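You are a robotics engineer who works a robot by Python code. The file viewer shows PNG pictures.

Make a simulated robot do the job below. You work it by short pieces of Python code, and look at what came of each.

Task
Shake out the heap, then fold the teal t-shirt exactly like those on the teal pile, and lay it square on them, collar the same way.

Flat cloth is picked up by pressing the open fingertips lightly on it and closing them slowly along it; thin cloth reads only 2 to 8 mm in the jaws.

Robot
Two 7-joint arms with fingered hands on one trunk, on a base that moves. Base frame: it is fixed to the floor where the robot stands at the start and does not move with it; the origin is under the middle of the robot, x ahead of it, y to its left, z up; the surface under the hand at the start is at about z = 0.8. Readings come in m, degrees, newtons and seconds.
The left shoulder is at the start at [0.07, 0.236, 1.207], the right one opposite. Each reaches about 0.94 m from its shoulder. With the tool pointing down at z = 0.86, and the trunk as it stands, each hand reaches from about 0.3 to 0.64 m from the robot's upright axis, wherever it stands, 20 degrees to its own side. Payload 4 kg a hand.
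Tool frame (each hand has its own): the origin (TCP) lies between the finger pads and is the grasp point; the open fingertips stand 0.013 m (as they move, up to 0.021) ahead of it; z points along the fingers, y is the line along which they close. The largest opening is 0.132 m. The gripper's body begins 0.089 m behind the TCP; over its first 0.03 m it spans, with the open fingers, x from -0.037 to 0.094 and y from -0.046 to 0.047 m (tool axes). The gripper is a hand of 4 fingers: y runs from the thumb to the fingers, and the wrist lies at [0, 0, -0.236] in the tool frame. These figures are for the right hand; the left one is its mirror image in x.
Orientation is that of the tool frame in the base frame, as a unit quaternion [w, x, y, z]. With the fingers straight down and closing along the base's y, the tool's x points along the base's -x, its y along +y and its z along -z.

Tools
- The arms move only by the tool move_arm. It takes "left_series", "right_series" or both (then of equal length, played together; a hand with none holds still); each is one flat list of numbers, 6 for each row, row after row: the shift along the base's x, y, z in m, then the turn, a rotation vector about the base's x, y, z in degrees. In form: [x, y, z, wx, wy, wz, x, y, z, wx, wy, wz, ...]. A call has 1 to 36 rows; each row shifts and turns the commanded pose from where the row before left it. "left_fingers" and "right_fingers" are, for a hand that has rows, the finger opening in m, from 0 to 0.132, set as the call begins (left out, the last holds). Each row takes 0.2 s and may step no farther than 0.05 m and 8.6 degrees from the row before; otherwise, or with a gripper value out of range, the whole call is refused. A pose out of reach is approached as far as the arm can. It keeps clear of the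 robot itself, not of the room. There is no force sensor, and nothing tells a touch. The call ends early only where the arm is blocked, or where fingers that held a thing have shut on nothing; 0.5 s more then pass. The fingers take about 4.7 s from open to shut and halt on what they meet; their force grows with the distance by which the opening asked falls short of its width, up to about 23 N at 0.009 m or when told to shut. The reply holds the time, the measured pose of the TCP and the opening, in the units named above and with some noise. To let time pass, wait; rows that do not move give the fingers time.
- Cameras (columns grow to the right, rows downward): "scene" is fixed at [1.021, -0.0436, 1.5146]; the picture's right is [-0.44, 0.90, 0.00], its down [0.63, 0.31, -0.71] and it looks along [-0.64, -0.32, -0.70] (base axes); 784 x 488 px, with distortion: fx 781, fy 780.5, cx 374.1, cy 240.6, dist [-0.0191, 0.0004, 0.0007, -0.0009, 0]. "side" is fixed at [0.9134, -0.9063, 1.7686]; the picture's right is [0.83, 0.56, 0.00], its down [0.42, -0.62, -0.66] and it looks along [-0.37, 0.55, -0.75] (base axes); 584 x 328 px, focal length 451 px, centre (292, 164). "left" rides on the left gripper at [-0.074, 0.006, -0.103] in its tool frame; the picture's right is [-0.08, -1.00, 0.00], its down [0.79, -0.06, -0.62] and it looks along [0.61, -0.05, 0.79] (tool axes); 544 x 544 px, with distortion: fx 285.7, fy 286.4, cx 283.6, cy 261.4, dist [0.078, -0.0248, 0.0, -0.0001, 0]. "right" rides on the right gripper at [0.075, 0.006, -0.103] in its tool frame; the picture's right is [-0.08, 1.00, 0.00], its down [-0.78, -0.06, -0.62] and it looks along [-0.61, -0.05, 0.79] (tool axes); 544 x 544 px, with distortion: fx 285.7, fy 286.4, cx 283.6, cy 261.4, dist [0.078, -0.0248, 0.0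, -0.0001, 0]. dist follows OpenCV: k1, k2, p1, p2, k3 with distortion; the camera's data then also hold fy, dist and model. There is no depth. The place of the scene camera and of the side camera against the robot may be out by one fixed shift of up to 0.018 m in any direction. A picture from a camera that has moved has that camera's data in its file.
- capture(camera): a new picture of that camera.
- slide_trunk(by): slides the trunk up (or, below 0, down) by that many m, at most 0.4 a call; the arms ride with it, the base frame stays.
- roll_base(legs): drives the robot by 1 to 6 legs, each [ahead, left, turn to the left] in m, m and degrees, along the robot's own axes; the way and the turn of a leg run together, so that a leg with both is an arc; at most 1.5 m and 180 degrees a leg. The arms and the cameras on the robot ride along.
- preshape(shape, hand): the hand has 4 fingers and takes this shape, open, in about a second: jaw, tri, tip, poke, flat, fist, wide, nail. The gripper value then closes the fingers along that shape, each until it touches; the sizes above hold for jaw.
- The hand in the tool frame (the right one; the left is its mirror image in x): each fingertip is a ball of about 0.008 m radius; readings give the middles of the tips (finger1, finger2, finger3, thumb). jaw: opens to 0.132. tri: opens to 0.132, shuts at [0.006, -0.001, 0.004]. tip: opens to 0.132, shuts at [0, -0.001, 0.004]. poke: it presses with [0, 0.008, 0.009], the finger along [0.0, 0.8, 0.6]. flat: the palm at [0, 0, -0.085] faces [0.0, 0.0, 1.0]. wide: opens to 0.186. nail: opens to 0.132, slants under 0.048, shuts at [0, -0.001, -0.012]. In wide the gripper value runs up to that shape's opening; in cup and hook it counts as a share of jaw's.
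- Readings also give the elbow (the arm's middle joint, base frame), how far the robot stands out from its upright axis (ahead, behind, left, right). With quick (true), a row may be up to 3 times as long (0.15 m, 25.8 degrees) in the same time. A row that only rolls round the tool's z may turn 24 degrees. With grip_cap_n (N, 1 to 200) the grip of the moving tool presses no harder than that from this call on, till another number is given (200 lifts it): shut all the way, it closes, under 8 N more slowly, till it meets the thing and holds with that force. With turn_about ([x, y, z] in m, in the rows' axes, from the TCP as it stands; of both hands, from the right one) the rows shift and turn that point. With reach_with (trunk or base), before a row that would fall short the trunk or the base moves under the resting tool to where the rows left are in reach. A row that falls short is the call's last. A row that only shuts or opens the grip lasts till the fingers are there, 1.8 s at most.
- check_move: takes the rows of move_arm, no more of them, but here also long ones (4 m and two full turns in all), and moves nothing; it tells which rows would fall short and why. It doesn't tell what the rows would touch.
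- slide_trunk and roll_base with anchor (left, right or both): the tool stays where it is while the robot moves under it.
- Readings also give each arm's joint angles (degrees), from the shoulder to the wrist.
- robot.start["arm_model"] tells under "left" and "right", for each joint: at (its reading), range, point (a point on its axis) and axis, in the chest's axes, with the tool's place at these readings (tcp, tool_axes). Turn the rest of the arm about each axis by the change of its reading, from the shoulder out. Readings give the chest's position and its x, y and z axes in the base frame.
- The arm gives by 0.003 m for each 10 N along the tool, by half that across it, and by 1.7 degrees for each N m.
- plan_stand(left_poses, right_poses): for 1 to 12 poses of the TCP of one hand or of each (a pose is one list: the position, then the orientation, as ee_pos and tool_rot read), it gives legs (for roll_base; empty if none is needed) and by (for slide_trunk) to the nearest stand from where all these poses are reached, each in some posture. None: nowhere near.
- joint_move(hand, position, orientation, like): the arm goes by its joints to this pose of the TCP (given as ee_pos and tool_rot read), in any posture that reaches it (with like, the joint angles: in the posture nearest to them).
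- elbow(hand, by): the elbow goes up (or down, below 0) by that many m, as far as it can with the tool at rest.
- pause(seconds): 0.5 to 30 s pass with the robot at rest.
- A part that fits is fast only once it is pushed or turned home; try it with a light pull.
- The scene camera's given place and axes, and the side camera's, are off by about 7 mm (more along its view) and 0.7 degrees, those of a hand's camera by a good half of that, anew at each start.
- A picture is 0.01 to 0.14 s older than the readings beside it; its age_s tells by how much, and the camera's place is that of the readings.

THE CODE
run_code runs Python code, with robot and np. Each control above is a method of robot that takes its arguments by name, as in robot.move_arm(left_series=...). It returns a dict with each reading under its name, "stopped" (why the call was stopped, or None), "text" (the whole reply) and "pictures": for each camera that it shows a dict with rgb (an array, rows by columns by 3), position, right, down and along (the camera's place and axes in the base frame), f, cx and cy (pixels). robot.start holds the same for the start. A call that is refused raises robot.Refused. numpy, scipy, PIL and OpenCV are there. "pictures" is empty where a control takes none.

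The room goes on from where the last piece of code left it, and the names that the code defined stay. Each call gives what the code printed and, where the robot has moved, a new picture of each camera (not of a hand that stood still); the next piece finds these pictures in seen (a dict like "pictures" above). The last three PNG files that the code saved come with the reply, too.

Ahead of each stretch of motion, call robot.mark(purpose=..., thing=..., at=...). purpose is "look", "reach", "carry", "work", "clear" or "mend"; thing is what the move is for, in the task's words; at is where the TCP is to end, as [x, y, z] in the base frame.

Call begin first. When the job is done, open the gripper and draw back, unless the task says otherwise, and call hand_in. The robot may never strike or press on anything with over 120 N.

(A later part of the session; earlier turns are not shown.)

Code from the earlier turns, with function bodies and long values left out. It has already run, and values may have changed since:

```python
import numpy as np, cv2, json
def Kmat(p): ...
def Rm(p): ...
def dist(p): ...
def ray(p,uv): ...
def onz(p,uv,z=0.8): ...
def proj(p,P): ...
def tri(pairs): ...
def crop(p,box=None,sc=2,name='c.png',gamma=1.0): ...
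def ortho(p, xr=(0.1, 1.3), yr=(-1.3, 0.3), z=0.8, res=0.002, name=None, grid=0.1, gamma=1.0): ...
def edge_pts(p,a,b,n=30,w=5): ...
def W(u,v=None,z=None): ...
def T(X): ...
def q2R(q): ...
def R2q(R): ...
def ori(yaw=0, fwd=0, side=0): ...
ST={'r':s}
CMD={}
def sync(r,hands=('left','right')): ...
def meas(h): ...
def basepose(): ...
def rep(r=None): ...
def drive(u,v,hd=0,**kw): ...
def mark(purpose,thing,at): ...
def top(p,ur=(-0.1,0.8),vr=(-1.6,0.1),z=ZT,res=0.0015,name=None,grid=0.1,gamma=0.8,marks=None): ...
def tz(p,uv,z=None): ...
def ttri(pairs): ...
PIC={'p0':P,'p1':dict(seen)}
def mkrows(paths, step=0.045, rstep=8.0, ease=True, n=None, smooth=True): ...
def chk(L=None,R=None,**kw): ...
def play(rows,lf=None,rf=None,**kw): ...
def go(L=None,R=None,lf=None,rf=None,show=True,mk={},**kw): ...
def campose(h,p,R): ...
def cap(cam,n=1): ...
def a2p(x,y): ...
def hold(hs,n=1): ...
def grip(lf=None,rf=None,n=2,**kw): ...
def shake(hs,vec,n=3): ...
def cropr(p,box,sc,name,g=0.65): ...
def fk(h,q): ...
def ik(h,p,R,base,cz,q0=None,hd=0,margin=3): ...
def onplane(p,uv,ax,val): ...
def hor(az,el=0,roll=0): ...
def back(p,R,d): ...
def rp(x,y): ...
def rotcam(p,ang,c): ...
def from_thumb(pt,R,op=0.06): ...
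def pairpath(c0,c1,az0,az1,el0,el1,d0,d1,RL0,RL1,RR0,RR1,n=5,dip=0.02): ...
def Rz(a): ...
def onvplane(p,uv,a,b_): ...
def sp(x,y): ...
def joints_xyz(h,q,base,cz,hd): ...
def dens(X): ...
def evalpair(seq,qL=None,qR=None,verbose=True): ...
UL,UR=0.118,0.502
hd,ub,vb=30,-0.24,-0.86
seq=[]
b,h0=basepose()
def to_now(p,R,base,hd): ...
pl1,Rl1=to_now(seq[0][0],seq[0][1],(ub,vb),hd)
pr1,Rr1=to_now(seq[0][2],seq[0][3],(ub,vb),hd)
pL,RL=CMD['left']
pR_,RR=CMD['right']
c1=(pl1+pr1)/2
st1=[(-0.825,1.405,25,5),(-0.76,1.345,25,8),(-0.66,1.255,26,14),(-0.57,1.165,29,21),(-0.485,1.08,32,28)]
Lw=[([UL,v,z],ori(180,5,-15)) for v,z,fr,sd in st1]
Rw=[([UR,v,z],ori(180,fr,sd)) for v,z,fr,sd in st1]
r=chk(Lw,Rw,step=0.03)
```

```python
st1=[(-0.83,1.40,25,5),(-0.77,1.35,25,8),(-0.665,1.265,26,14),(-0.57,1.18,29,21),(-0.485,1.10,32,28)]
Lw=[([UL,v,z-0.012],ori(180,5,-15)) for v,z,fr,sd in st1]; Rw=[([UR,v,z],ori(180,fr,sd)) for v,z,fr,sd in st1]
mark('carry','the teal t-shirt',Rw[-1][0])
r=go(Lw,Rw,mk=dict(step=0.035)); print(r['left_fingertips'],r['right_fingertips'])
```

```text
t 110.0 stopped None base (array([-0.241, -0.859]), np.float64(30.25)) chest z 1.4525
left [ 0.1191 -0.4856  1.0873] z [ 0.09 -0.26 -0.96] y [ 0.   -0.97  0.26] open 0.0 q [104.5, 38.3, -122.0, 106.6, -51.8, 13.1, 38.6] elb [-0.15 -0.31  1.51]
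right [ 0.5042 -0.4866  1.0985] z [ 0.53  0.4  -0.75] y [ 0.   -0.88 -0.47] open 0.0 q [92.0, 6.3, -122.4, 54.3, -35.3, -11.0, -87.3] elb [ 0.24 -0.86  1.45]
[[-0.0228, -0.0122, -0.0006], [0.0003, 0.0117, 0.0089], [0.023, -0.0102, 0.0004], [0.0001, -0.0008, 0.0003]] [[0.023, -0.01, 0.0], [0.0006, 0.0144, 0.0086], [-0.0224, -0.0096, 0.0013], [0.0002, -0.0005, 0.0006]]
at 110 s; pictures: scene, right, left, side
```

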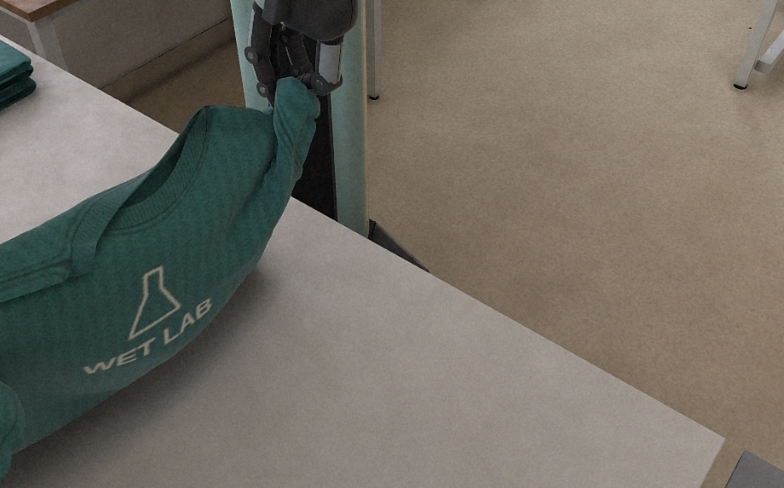

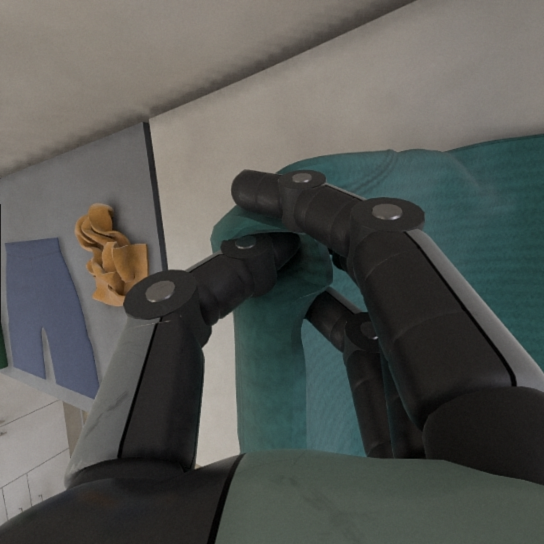

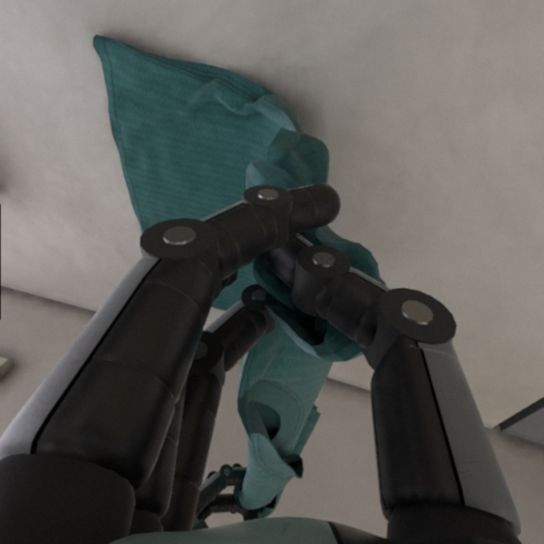

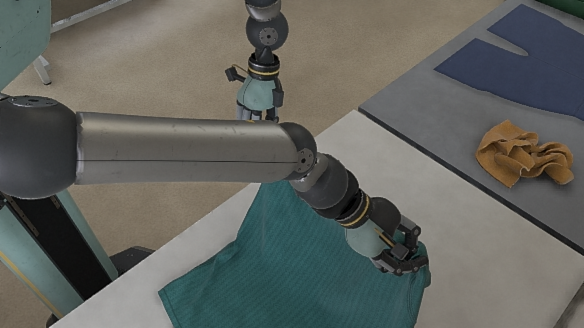

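```python
mark('carry','the teal t-shirt',[UR,-0.2,0.84])
keep=dict(CMD)
r=drive(-0.24,-0.47,30.25,anchor='both'); print(r['text'][:80])
r=robot.slide_trunk(by=-0.28,anchor='both'); ST['r']=r; sync(r); rep(); print(r['left_fingertips'],r['right_fingertips'])
```

```text
t 118.9 stopped None base (array([-0.2481, -0.4649]), np.float64(30.450000000000003)) chest z 1.4521
left [ 0.1173 -0.4819  1.0878] z [ 0.09 -0.26 -0.96] y [ 0.01 -0.97  0.26] open 0.0 q [96.3, -10.8, -106.3, 105.3, -56.1, -2.4, 85.8] elb [ 0.03 -0.14  1.48]
right [ 0.5019 -0.4809  1.0977] z [ 0.52  0.41 -0.75] y [ 0.01 -0.88 -0.47] open 0.0 q [112.2, 66.8, -141.6, 105.4, -20.0, -17.8, -112.9] elb [ 0.22 -0.82  1.49]
clock: 118.9
left_ee_pos: [0.4908, -0.4027, 1.0878]
left_tool_rot: [0.134, 0.986
t 123.7 stopped None base (array([-0.2481, -0.4649]), np.float64(30.450000000000003)) chest z 1.1723
left [ 0.1169 -0.4817  1.089 ] z [ 0.09 -0.26 -0.96] y [ 0.01 -0.97  0.26] open 0.0 q [122.3, -5.0, -78.6, 102.1, -72.5, 29.4, 89.9] elb [-0.03 -0.13  1.36]
right [ 0.5018 -0.4809  1.0988] z [ 0.53  0.4  -0.75] y [ 0.01 -0.88 -0.47] open 0.0 q [145.4, 66.7, -129.9, 106.6, -59.9, 1.3, -102.6] elb [ 0.18 -0.84  1.29]
[[-0.0228, -0.0122, -0.0006], [0.0003, 0.0117, 0.0089], [0.023, -0.0102, 0.0004], [0.0001, -0.0008, 0.0003]] [[0.023, -0.01, 0.0], [0.0006, 0.0144, 0.0086], [-0.0224, -0.0096, 0.0013], [0.0002, -0.0005, 0.0006]]
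at 124 s; pictures: scene, right, left, side
```

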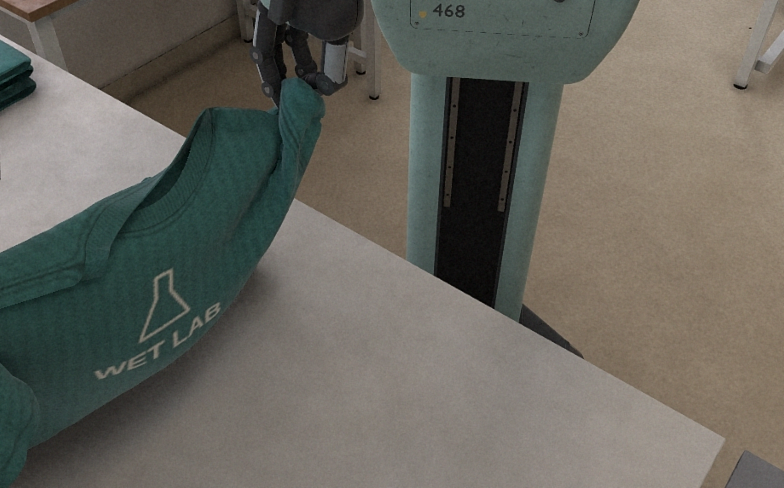

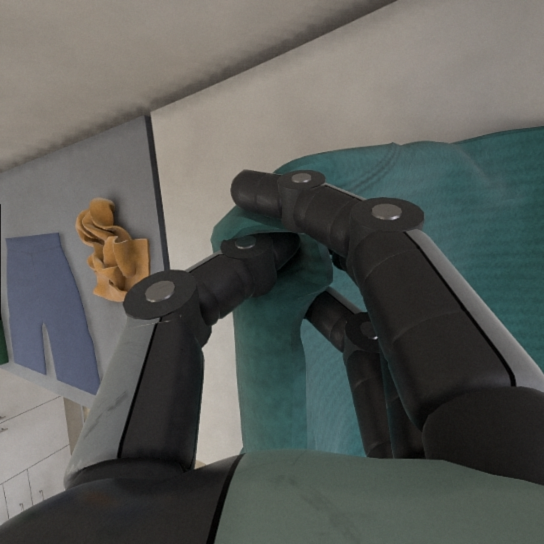

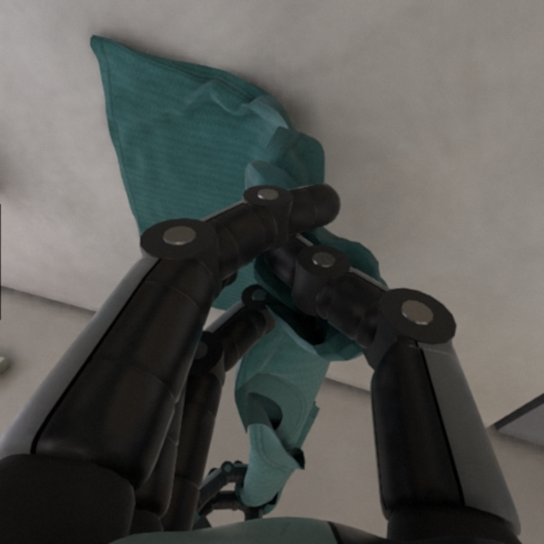

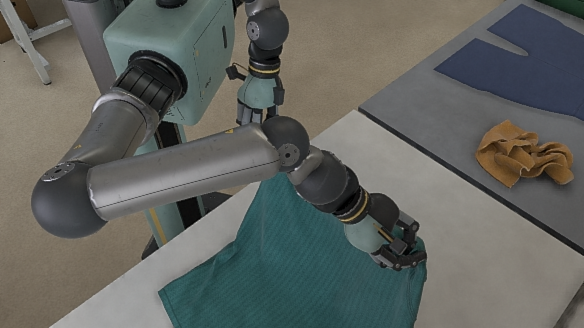

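```python
print(tz(seen['side'],[(159,291),(172,327),(237,241)]),tz(seen['left'],[(92,37),(110,130),(135,220)]))
st2=[(-0.39,1.02,30,15),(-0.29,0.94,30,5),(-0.20,0.875,30,0),(-0.19,0.85,30,0),(-0.205,0.832,30,0)]
Lw=[([UL,v-0.015,z],ori(180,5,-20)) for v,z,fr,sd in st2]; Rw=[([UR,v,z],ori(180,fr,sd)) for v,z,fr,sd in st2]
r=chk(Lw,Rw,step=0.03)
```

```text
[[ 0.0893 -0.7846  0.8   ]
 [ 0.1801 -0.8107  0.8   ]
 [ 0.111  -0.5714  0.8   ]] [[ 0.1053 -0.8091  0.8   ]
 [ 0.2176 -0.8281  0.8   ]
 [ 0.3854 -0.8386  0.8   ]]
16 rows: every row is in reach
left fingertips at the last pose, as now bent (base frame): [[0.525, -0.131, 0.826], [0.543, -0.16, 0.827], [0.57, -0.141, 0.83], [0.546, -0.145, 0.831]]
right fingertips at the last pose, as now bent (base frame): [[0.945, -0.203, 0.843], [0.925, -0.223, 0.824], [0.906, -0.196, 0.819], [0.924, -0.208, 0.831]]
at 124 s; pictures: scene, side
```

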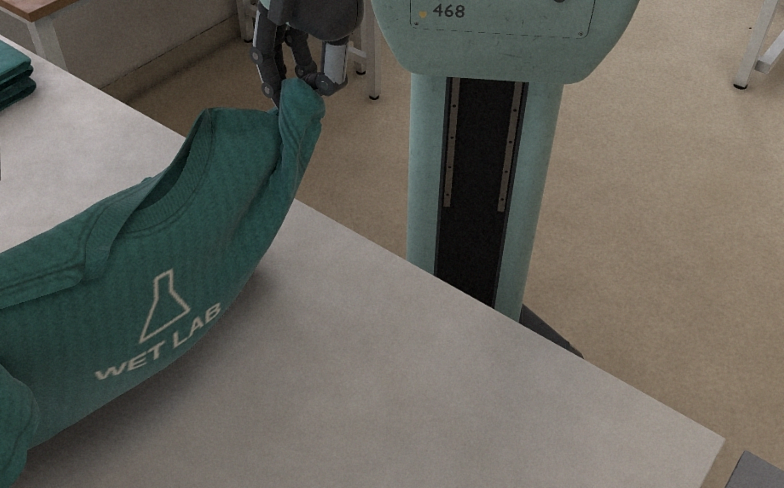

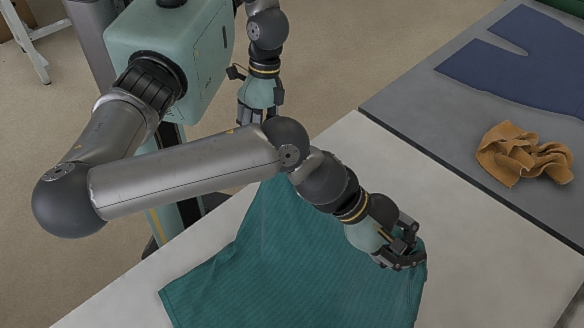

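```python
st2=[(-0.385,1.025,30,15),(-0.285,0.945,30,5),(-0.19,0.875,30,-3)]
Lw=[([UL,v-0.015,z-0.005],ori(180,5,-20)) for v,z,fr,sd in st2]; Rw=[([UR+0.003,v,z],ori(180,fr,sd)) for v,z,fr,sd in st2]
r=chk(Lw,Rw,step=0.03)
if 'every row is in reach' in r['text']:
    r=go(Lw,Rw,mk=dict(step=0.03)); print(r['left_fingertips'],r['right_fingertips'])
```

```text
14 rows: every row is in reach
left fingertips at the last pose, as now bent (base frame): [[0.528, -0.116, 0.864], [0.546, -0.146, 0.865], [0.573, -0.126, 0.868], [0.549, -0.131, 0.869]]
right fingertips at the last pose, as now bent (base frame): [[0.951, -0.189, 0.886], [0.931, -0.21, 0.868], [0.912, -0.183, 0.862], [0.93, -0.194, 0.874]]
t 127.4 stopped None base (array([-0.2481, -0.4649]), np.float64(30.450000000000003)) chest z 1.1746
left [ 0.1167 -0.2041  0.8698] z [ 0.09 -0.34 -0.94] y [ 0.   -0.94  0.34] open 0.0 q [99.4, 34.6, -103.6, 114.7, -60.6, 12.2, 52.6] elb [-0.14  0.07  1.22]
right [ 0.5038 -0.1878  0.8744] z [ 0.5  -0.05 -0.87] y [ 0.   -1.    0.05] open 0.0 q [98.8, -3.7, -127.7, 40.5, -66.6, 4.5, -101.7] elb [ 0.21 -0.42  1.21]
[[-0.0228, -0.0122, -0.0006], [-0.0007, 0.0124, 0.0096], [0.023, -0.0102, 0.0004], [0.0001, -0.0008, 0.0003]] [[0.023, -0.01, 0.0], [0.0006, 0.0144, 0.0086], [-0.0224, -0.0096, 0.0013], [0.0002, -0.0005, 0.0006]]
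at 127 s; pictures: scene, right, left, side
```

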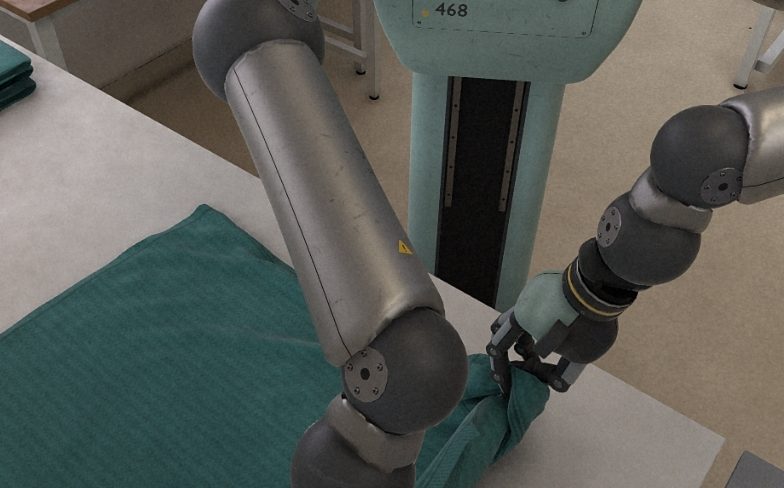

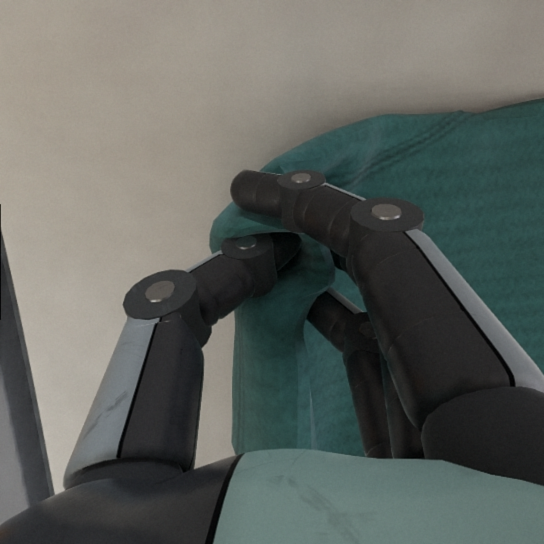

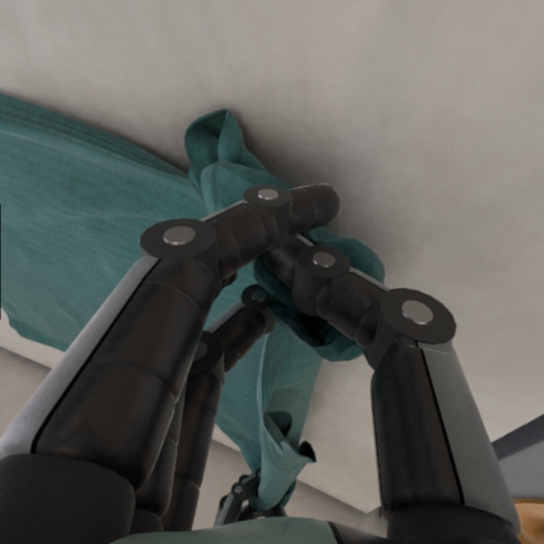

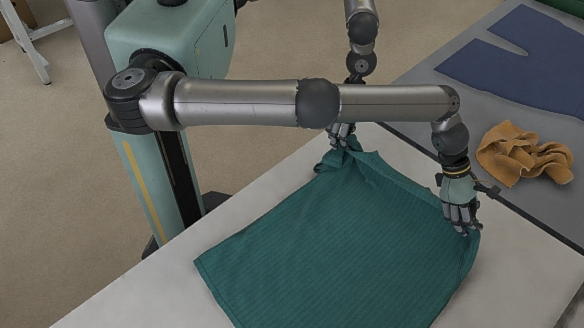

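```python
Lw=[([UL-0.003,-0.203,0.845],ori(180,5,-25)),([UL-0.003,-0.208,0.828],ori(180,5,-28))]; Rw=[([UR+0.003,-0.188,0.85],ori(180,30,-5)),([UR+0.003,-0.195,0.833],ori(180,30,-6))]
r=chk(Lw,Rw,step=0.02)
if 'every row is in reach' in r['text']:
    r=go(Lw,Rw,mk=dict(step=0.02),show=False)
    mark('clear','the teal t-shirt',[0.45,-0.2,0.95])
    grip(lf=0.045,rf=0.045,n=1)
```

```text
3 rows: every row is in reach
left fingertips at the last pose, as now bent (base frame): [[0.524, -0.119, 0.821], [0.542, -0.149, 0.825], [0.569, -0.129, 0.824], [0.545, -0.133, 0.827]]
right fingertips at the last pose, as now bent (base frame): [[0.95, -0.193, 0.843], [0.93, -0.215, 0.826], [0.911, -0.188, 0.819], [0.929, -0.199, 0.832]]
left open 0.0448 [[-0.0225, 0.0302, 0.0047], [-0.0002, 0.03, 0.0051], [0.0234, 0.0312, 0.005], [-0.0004, -0.0307, 0.0033]] dz [-0.0015  0.0016 -0.0003]
right open 0.0455 [[0.0236, 0.0315, 0.005], [0.0002, 0.0307, 0.0048], [-0.0225, 0.0319, 0.0048], [-0.0002, -0.0318, 0.0032]] dz [-0.0006  0.0014 -0.0003]
t 131.1
at 131 s; pictures: scene, right, left, side
```

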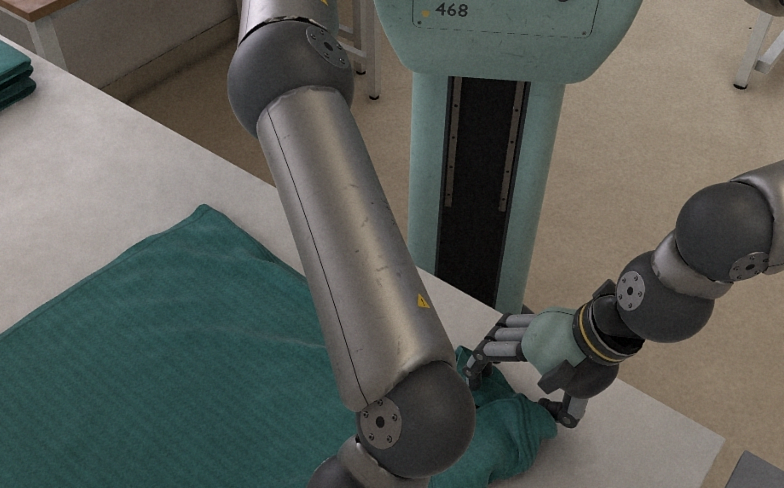

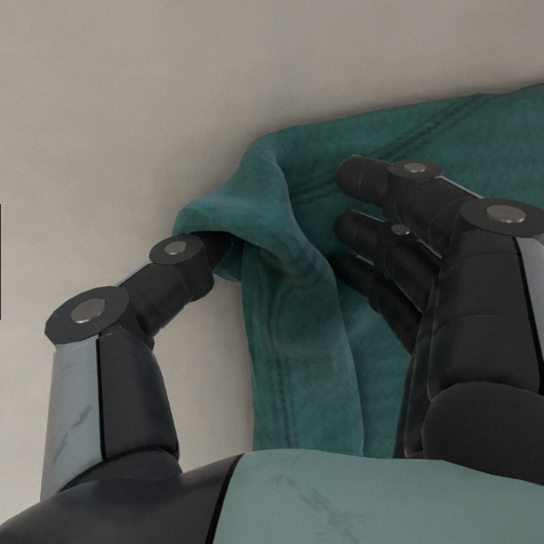

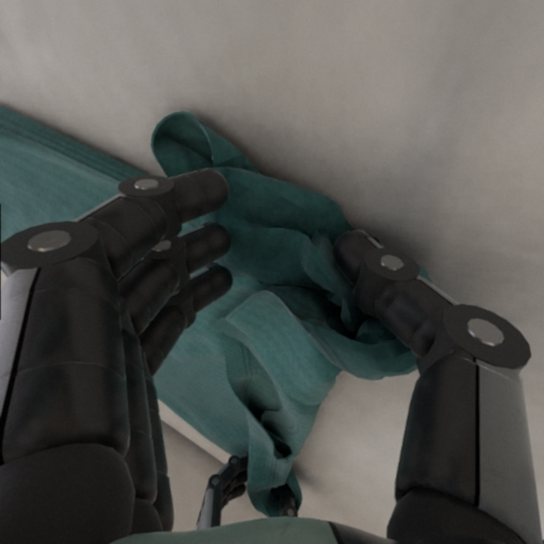

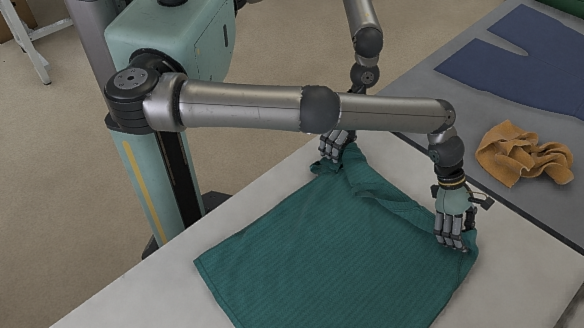

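```python
Lw=[([UL-0.005,-0.195,0.85],ori(180,5,-25)),([0.10,-0.19,0.92],ori(180,3,-18)),([0.06,-0.20,1.04],ori(180,0,-5))]
Rw=[([UR-0.002,-0.175,0.85],ori(180,30,-3)),([0.48,-0.18,0.92],ori(180,30,0)),([0.45,-0.52,1.12],ori(180,28,0))]
r=chk(Lw,Rw,step=0.04)
if 'every row is in reach' in r['text']:
    r=go(Lw[:2],Rw[:2],lf=0.06,rf=0.06,mk=dict(step=0.02))
```

```text
18 rows: every row is in reach
left fingertips at the last pose, as now bent (base frame): [[0.464, -0.14, 1.037], [0.487, -0.145, 1.037], [0.509, -0.15, 1.037], [0.499, -0.085, 1.033]]
right fingertips at the last pose, as now bent (base frame): [[0.824, -0.542, 1.126], [0.804, -0.536, 1.115], [0.784, -0.533, 1.104], [0.816, -0.476, 1.117]]
t 133.7 stopped None base (array([-0.2481, -0.4649]), np.float64(30.450000000000003)) chest z 1.1694
left [ 0.0999 -0.1897  0.919 ] z [ 0.05 -0.31 -0.95] y [ 0.01 -0.95  0.31] open 0.0596 q [106.3, 36.4, -101.1, 117.2, -66.1, 19.6, 54.8] elb [-0.15  0.08  1.25]
right [ 0.4793 -0.1783  0.9186] z [ 0.5   0.   -0.87] y [ 0. -1. -0.] open 0.0596 q [105.3, 0.8, -121.9, 52.8, -69.5, 1.2, -96.2] elb [ 0.21 -0.44  1.25]
at 134 s; pictures: scene, right, left, side
```

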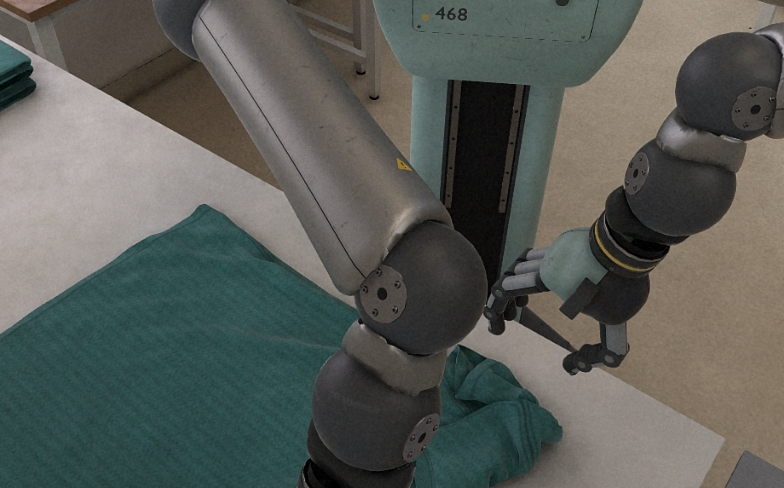

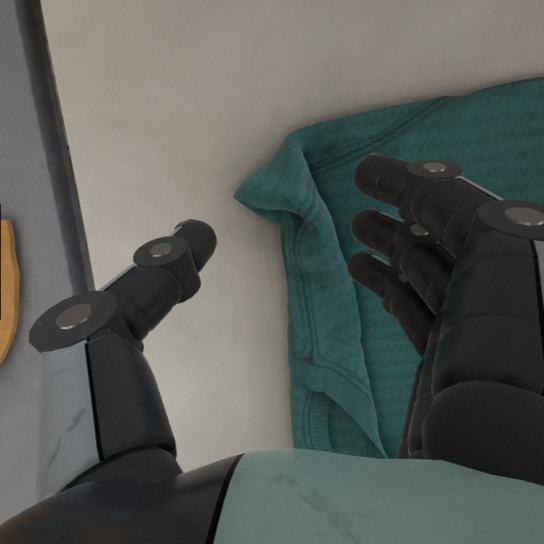

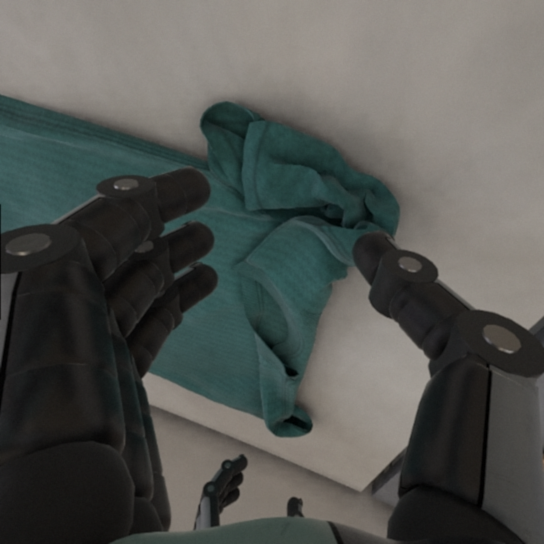

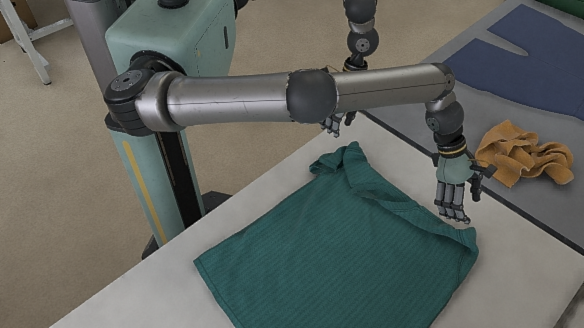

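```python
PIC['f1']=dict(seen); pd=cap('side',5); PIC['f1']['side']=pd
top(pd,(-0.02,0.66),(-0.85,-0.05),0.805,0.0008,'a.png',0.1,0.65)
crop(seen['left'],(170,80,430,450),3,'b.png',0.55)
crop(seen['right'],(200,60,544,470),2.6,'c.png',0.55)
```

```text
at 134 s; pictures: a.png, b.png, c.png
```

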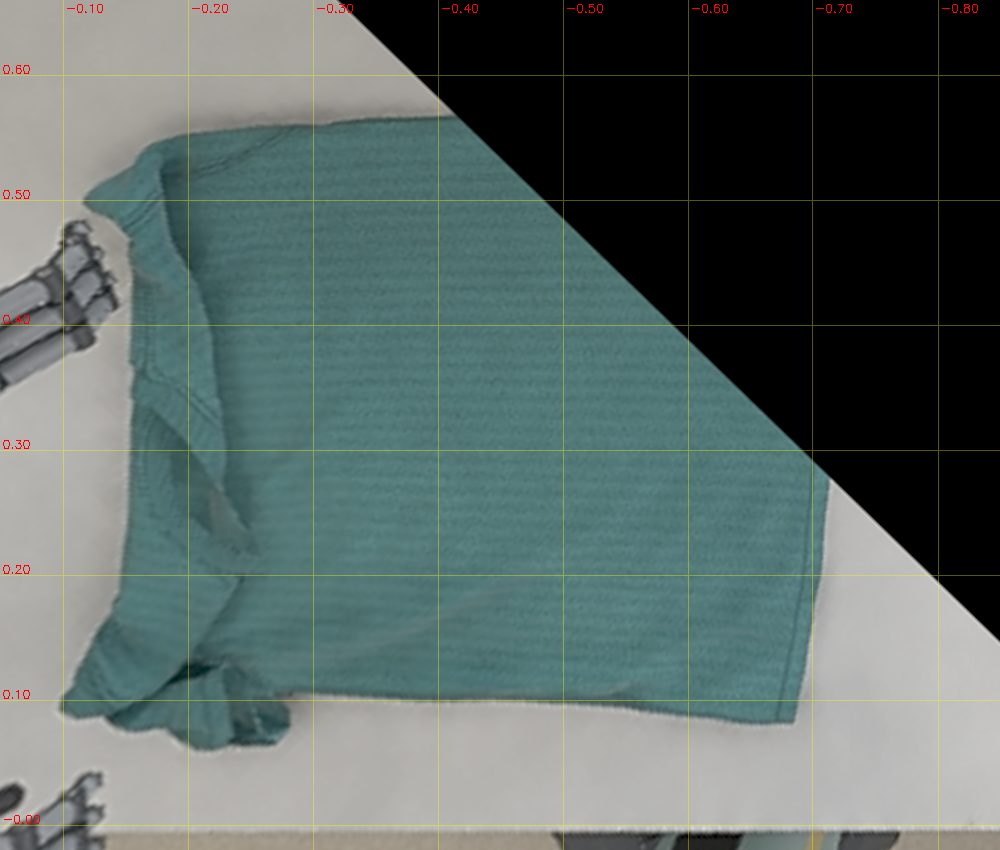

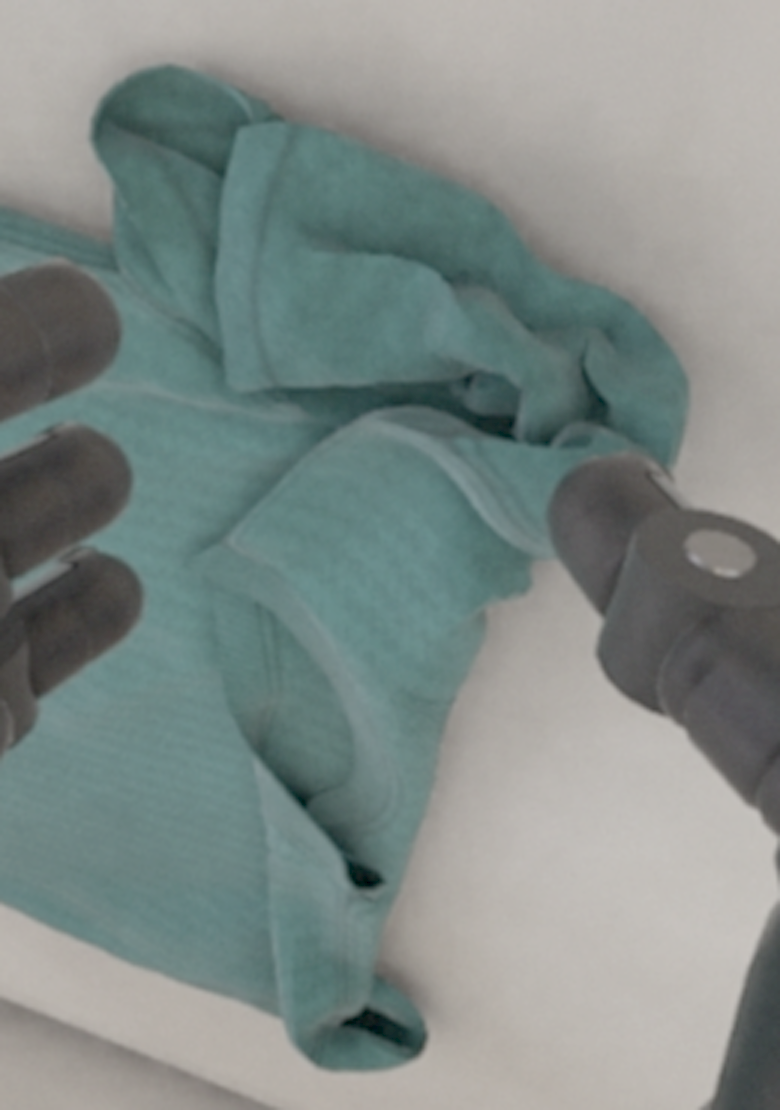

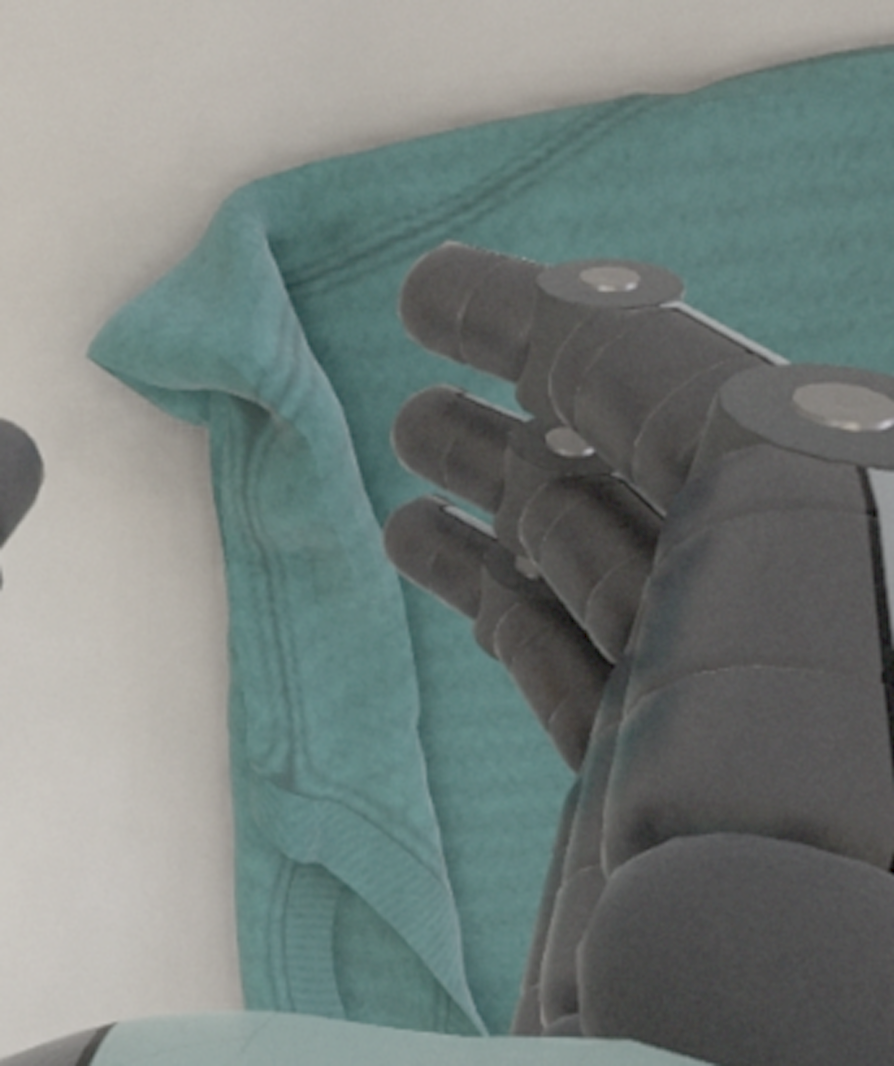

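```python
F=PIC['f1']
def lp(x,y): return (170+x/3,80+y/3)
def rp(x,y): return (200+x/2.6,60+y/2.6)
def spo(x,y): return proj(pd,W(0.66-y*0.0008,-0.05-x*0.0008,0.805))[0]
print('far tip',ttri([(F['right'],rp(88,355)),(F['left'],lp(425,1040)),(pd,spo(84,202))]))
print('far neck',ttri([(F['right'],rp(290,860)),(F['left'],lp(352,888))]),ttri([(F['right'],rp(290,860)),(pd,spo(148,402))]))
print('near neck',ttri([(F['left'],lp(200,558)),(pd,spo(258,552))]))
print('cuff corner',ttri([(F['left'],lp(232,390)),(pd,spo(226,664))]))
mark('reach','the teal t-shirt',[0.29,-0.225,0.83])
r=drive(-0.29,-0.42,0)
```

```text
far tip (array([ 0.5066, -0.1385,  0.8266]), array([0.006 , 0.003 , 0.0058]))
far neck (array([ 0.3613, -0.1891,  0.8367]), array([0.0002, 0.0002])) (array([ 0.3497, -0.188 ,  0.8268]), array([0.0048, 0.0048]))
near neck (array([ 0.2229, -0.264 ,  0.816 ]), array([0.0005, 0.0005]))
cuff corner (array([ 0.1426, -0.2469,  0.83  ]), array([0.0011, 0.0011]))
t 135.6 stopped None base (array([-0.2913, -0.421 ]), np.float64(-0.25)) chest z 1.1696
left [ 0.1509 -0.3617  0.9191] z [-0.11 -0.29 -0.95] y [-0.48 -0.82  0.31] open 0.0596 q [106.3, 36.4, -101.1, 117.2, -66.1, 19.6, 54.8] elb [ 0.07 -0.01  1.25]
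right [ 0.4819 -0.5469  0.9187] z [ 0.43 -0.25 -0.87] y [-0.51 -0.86 -0.  ] open 0.0596 q [105.4, 0.9, -121.9, 52.8, -69.5, 1.2, -96.2] elb [ 0.12 -0.64  1.25]
at 136 s; pictures: scene, right, left, side
```

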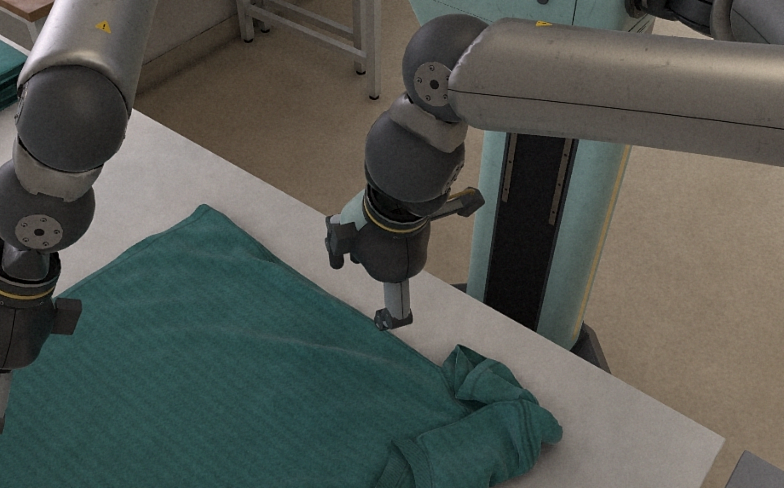

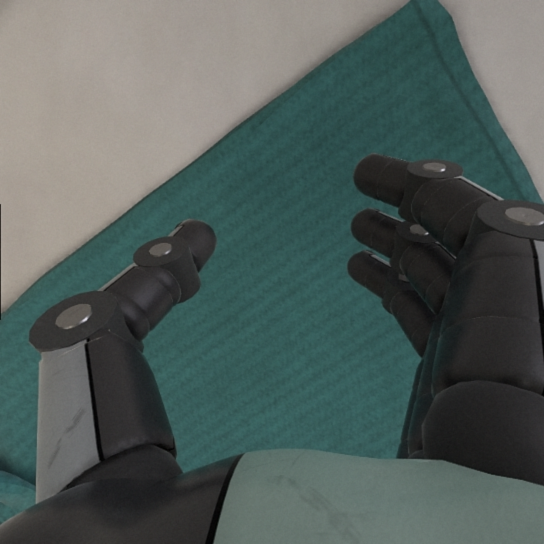

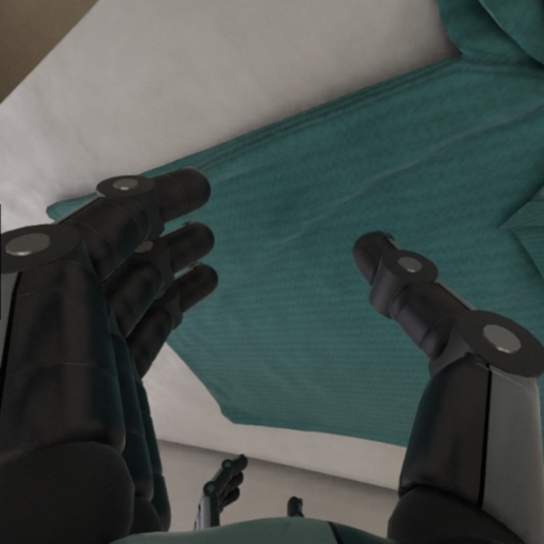

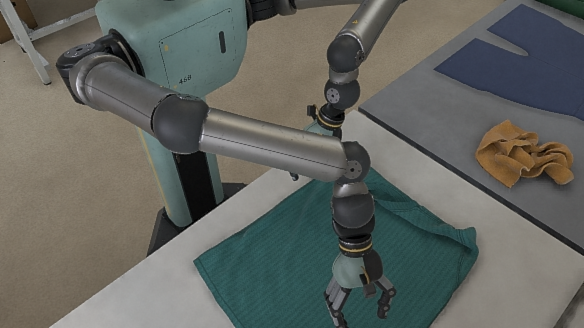

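```python
PIC['f2']=dict(seen)
Lw=[([0.21,-0.30,0.925],ori(165,0,-8)),([0.27,-0.235,0.905],ori(180,0,0))]
Rw=[([0.32,-0.63,0.96],ori(125,12,-5)),([0.13,-0.69,0.96],ori(90,0,0))]
r=chk(Lw,Rw)
if 'every row is in reach' in r['text']:
    r=go(Lw,Rw,lf=0.045,rf=0.045)
    PIC['f3']=dict(seen); pl=cap('left',3); crop(pl,(120,40,480,460),2.8,'a.png',0.55)
    top(pl,(0.05,0.6),(-0.4,-0.05),0.815,0.0005,'b.png',0.05,0.55)
```

```text
10 rows: every row is in reach
left fingertips at the last pose, as now bent (base frame): [[0.661, -0.224, 0.9], [0.683, -0.23, 0.9], [0.706, -0.234, 0.9], [0.699, -0.153, 0.901]]
right fingertips at the last pose, as now bent (base frame): [[0.42, -0.624, 0.956], [0.423, -0.601, 0.956], [0.428, -0.579, 0.956], [0.499, -0.617, 0.958]]
t 138.1 stopped None base (array([-0.2912, -0.4211]), np.float64(-0.25)) chest z 1.1697
left [ 0.269  -0.2356  0.9049] z [-0.  0. -1.] y [-0. -1. -0.] open 0.0448 q [114.4, 31.0, -117.8, 96.9, -73.0, 18.6, 63.8] elb [ 0.07 -0.03  1.29]
right [ 0.1295 -0.6906  0.9604] z [ 0.  0. -1.] y [-1. -0. -0.] open 0.0451 q [133.7, 53.7, -122.6, 128.8, -77.7, 21.4, -20.0] elb [-0.04 -0.92  1.31]
at 138 s; pictures: scene, right, left, side, a.png, b.png
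```

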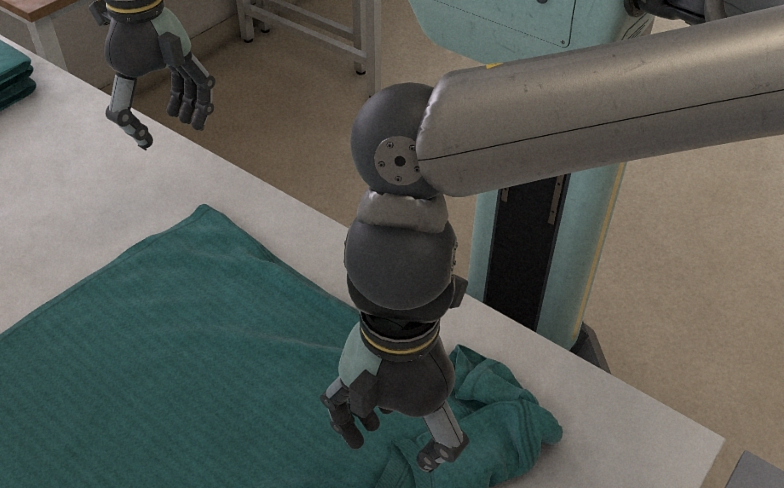

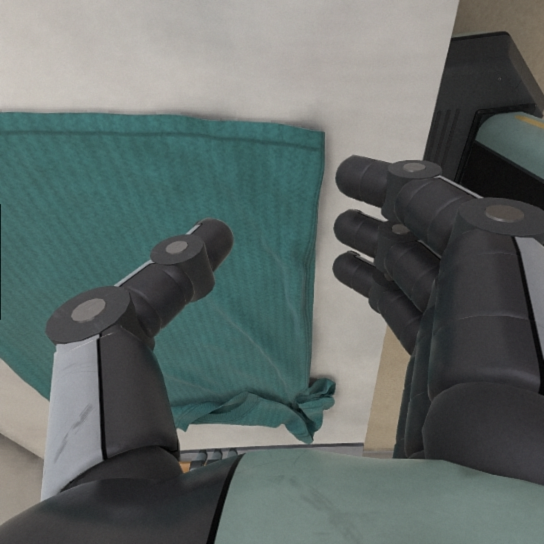

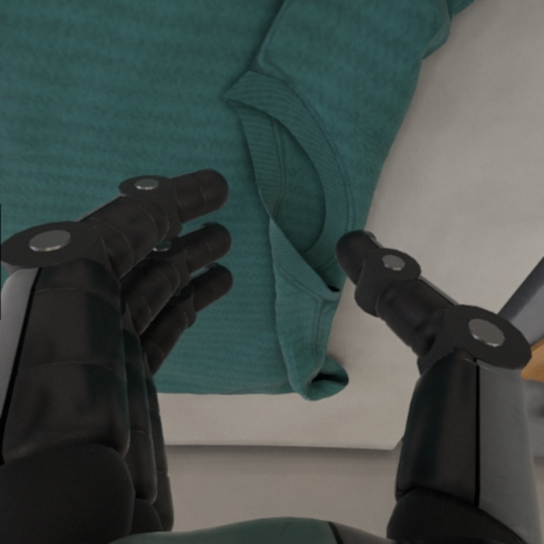

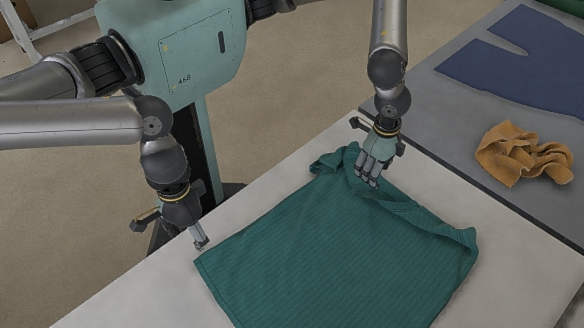

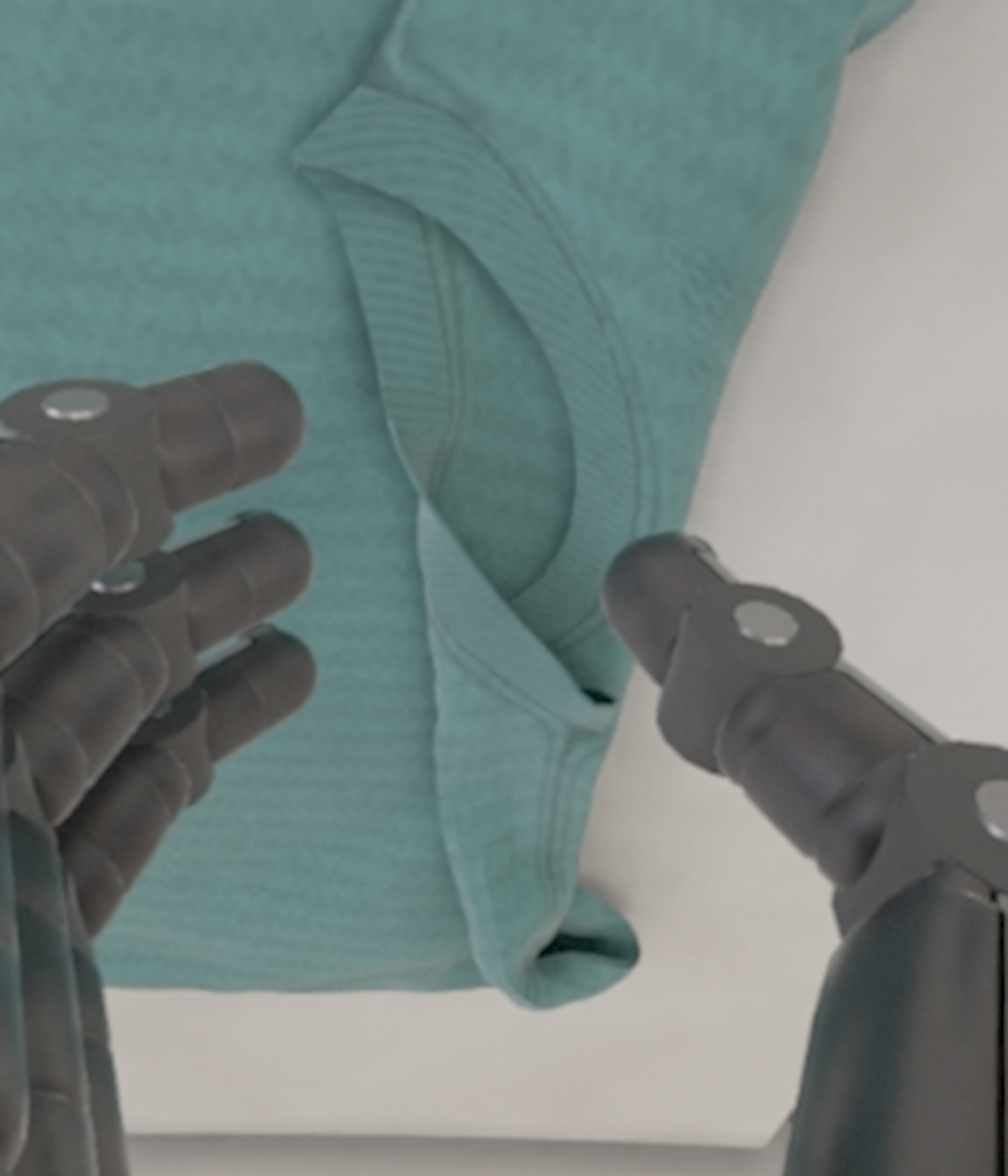

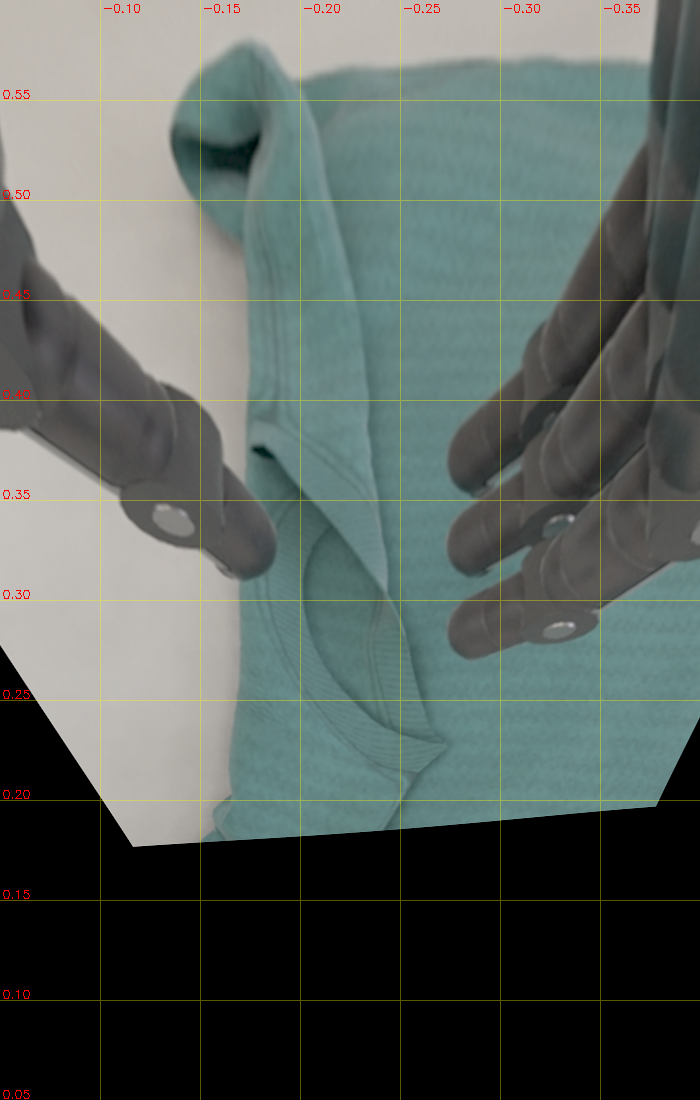

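```python
F3=PIC['f3']; F2=PIC['f2']
def l3(x,y): return (120+x/2.8-0.32,40+y/2.8-0.32)
print('neck pt',ttri([(pl,l3(291,158)),(F['left'],lp(200,558)),(F2['left'],(498,227))]))
print('twist',ttri([(pl,l3(425,497)),(F['left'],lp(255,755))]))
print('far neck',ttri([(pl,l3(612,705)),(F['left'],lp(383,886))]))
print('band join',ttri([(pl,l3(360,87)),(F['left'],lp(228,540))]))
print('hem near corner',ttri([(F3['right'],(325,131)),(F3['scene'],(204,204)),(F3['side'],(193,261))]))
for z in (0.8,0.805,0.81): print(z,tz(F3['right'],[(325,131),(459,0),(365,440)],z).round(3).tolist(),tz(F3['scene'],[(204,204)],z),tz(F3['side'],[(193,261)],z),tz(F2['left'],[(47,208),(228,422)],z).round(3).tolist(),tz(F2['right'],[(430,-8),(412,0),(440,0)],z).round(3).tolist())
```

```text
neck pt (array([ 0.2299, -0.2712,  0.8089]), array([0.0034, 0.0031, 0.001 ]))
twist (array([ 0.2955, -0.2382,  0.8334]), array([0.0039, 0.0039]))
far neck (array([ 0.3679, -0.1785,  0.8266]), array([0.0015, 0.0015]))
band join (array([ 0.2154, -0.2579,  0.8103]), array([0.0016, 0.0016]))
hem near corner (array([ 0.3148, -0.5952,  1.0524]), array([0.1766, 0.1404, 0.1665]))
0.8 [[0.534, -0.618, 0.8], [0.551, -0.741, 0.8], [0.29, -0.499, 0.8]] [[ 0.0797 -0.6974  0.8   ]] [[ 0.0804 -0.683   0.8   ]] [[0.095, -0.716, 0.8], [0.609, -0.768, 0.8]] [[0.568, -0.728, 0.8], [0.571, -0.715, 0.8], [0.559, -0.731, 0.8]]
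0.805 [[0.533, -0.616, 0.805], [0.55, -0.738, 0.805], [0.294, -0.501, 0.805]] [[ 0.0831 -0.6926  0.805 ]] [[ 0.0833 -0.6841  0.805 ]] [[0.095, -0.707, 0.805], [0.597, -0.757, 0.805]] [[0.566, -0.724, 0.805], [0.569, -0.712, 0.805], [0.558, -0.727, 0.805]]
0.81 [[0.532, -0.615, 0.81], [0.549, -0.734, 0.81], [0.298, -0.502, 0.81]] [[ 0.0865 -0.6879  0.81  ]] [[ 0.0862 -0.6851  0.81  ]] [[0.095, -0.697, 0.81], [0.585, -0.746, 0.81]] [[0.564, -0.721, 0.81], [0.568, -0.709, 0.81], [0.556, -0.724, 0.81]]
at 138 s; pictures: none, as the robot has not moved
```

```python
F3=PIC['f3']=dict(seen)
print('hem near corner',ttri([(F3['right'],(325,131)),(F3['scene'],(204,204)),(F3['side'],(193,261))]),ttri([(F3['right'],(325,131)),(F2['left'],(47,208))]))
for z in (0.8,0.805,0.81): print(z,tz(F3['right'],[(325,131),(459,0),(365,440),(388,300)],z).round(3).tolist())
print('sleeve tip',ttri([(F3['right'],(310,443)),(F3['scene'],(562,436))]))
```

```text
hem near corner (array([ 0.0889, -0.6913,  0.8085]), array([0.0101, 0.0039, 0.0068])) (array([ 0.0948, -0.7001,  0.8083]), array([0.0001, 0.0001]))
0.8 [[0.094, -0.698, 0.8], [0.008, -0.769, 0.8], [0.002, -0.058, 0.8], [0.01, -0.487, 0.8]]
0.805 [[0.094, -0.699, 0.805], [0.01, -0.769, 0.805], [0.004, -0.071, 0.805], [0.012, -0.492, 0.805]]
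0.81 [[0.095, -0.7, 0.81], [0.012, -0.769, 0.81], [0.006, -0.085, 0.81], [0.014, -0.498, 0.81]]
sleeve tip (array([ 0.1203, -0.1317,  0.8313]), array([0.0008, 0.0008]))
at 138 s; pictures: none, as the robot has not moved
```

```python
mark('reach','the teal t-shirt',[0.293,-0.242,0.827])
r=go([([0.288,-0.241,0.86],ori(180)),([0.293,-0.242,0.826],ori(180))],lf=0.04,mk=dict(step=0.025),show=False)
pa=cap('left'); print(meas('left')[0],r['left_fingertips'])
grip(lf=0.0,n=1)
crop(pa,(120,100,450,400),3,'a.png',0.55)
```

```text
[ 0.2928 -0.2418  0.8258] [[-0.0235, 0.0282, 0.0052], [0.0006, 0.028, 0.0056], [0.0234, 0.0278, 0.0051], [0.0006, -0.029, 0.0032]]
left open 0.0 [[-0.0225, -0.0115, -0.0017], [-0.0002, 0.0102, 0.0083], [0.0231, -0.0118, 0.0006], [-0.0002, -0.0023, 0.0013]] dz [ 0.      0.0005 -0.    ]
t 143.4
at 144 s; pictures: scene, left, side, a.png
```

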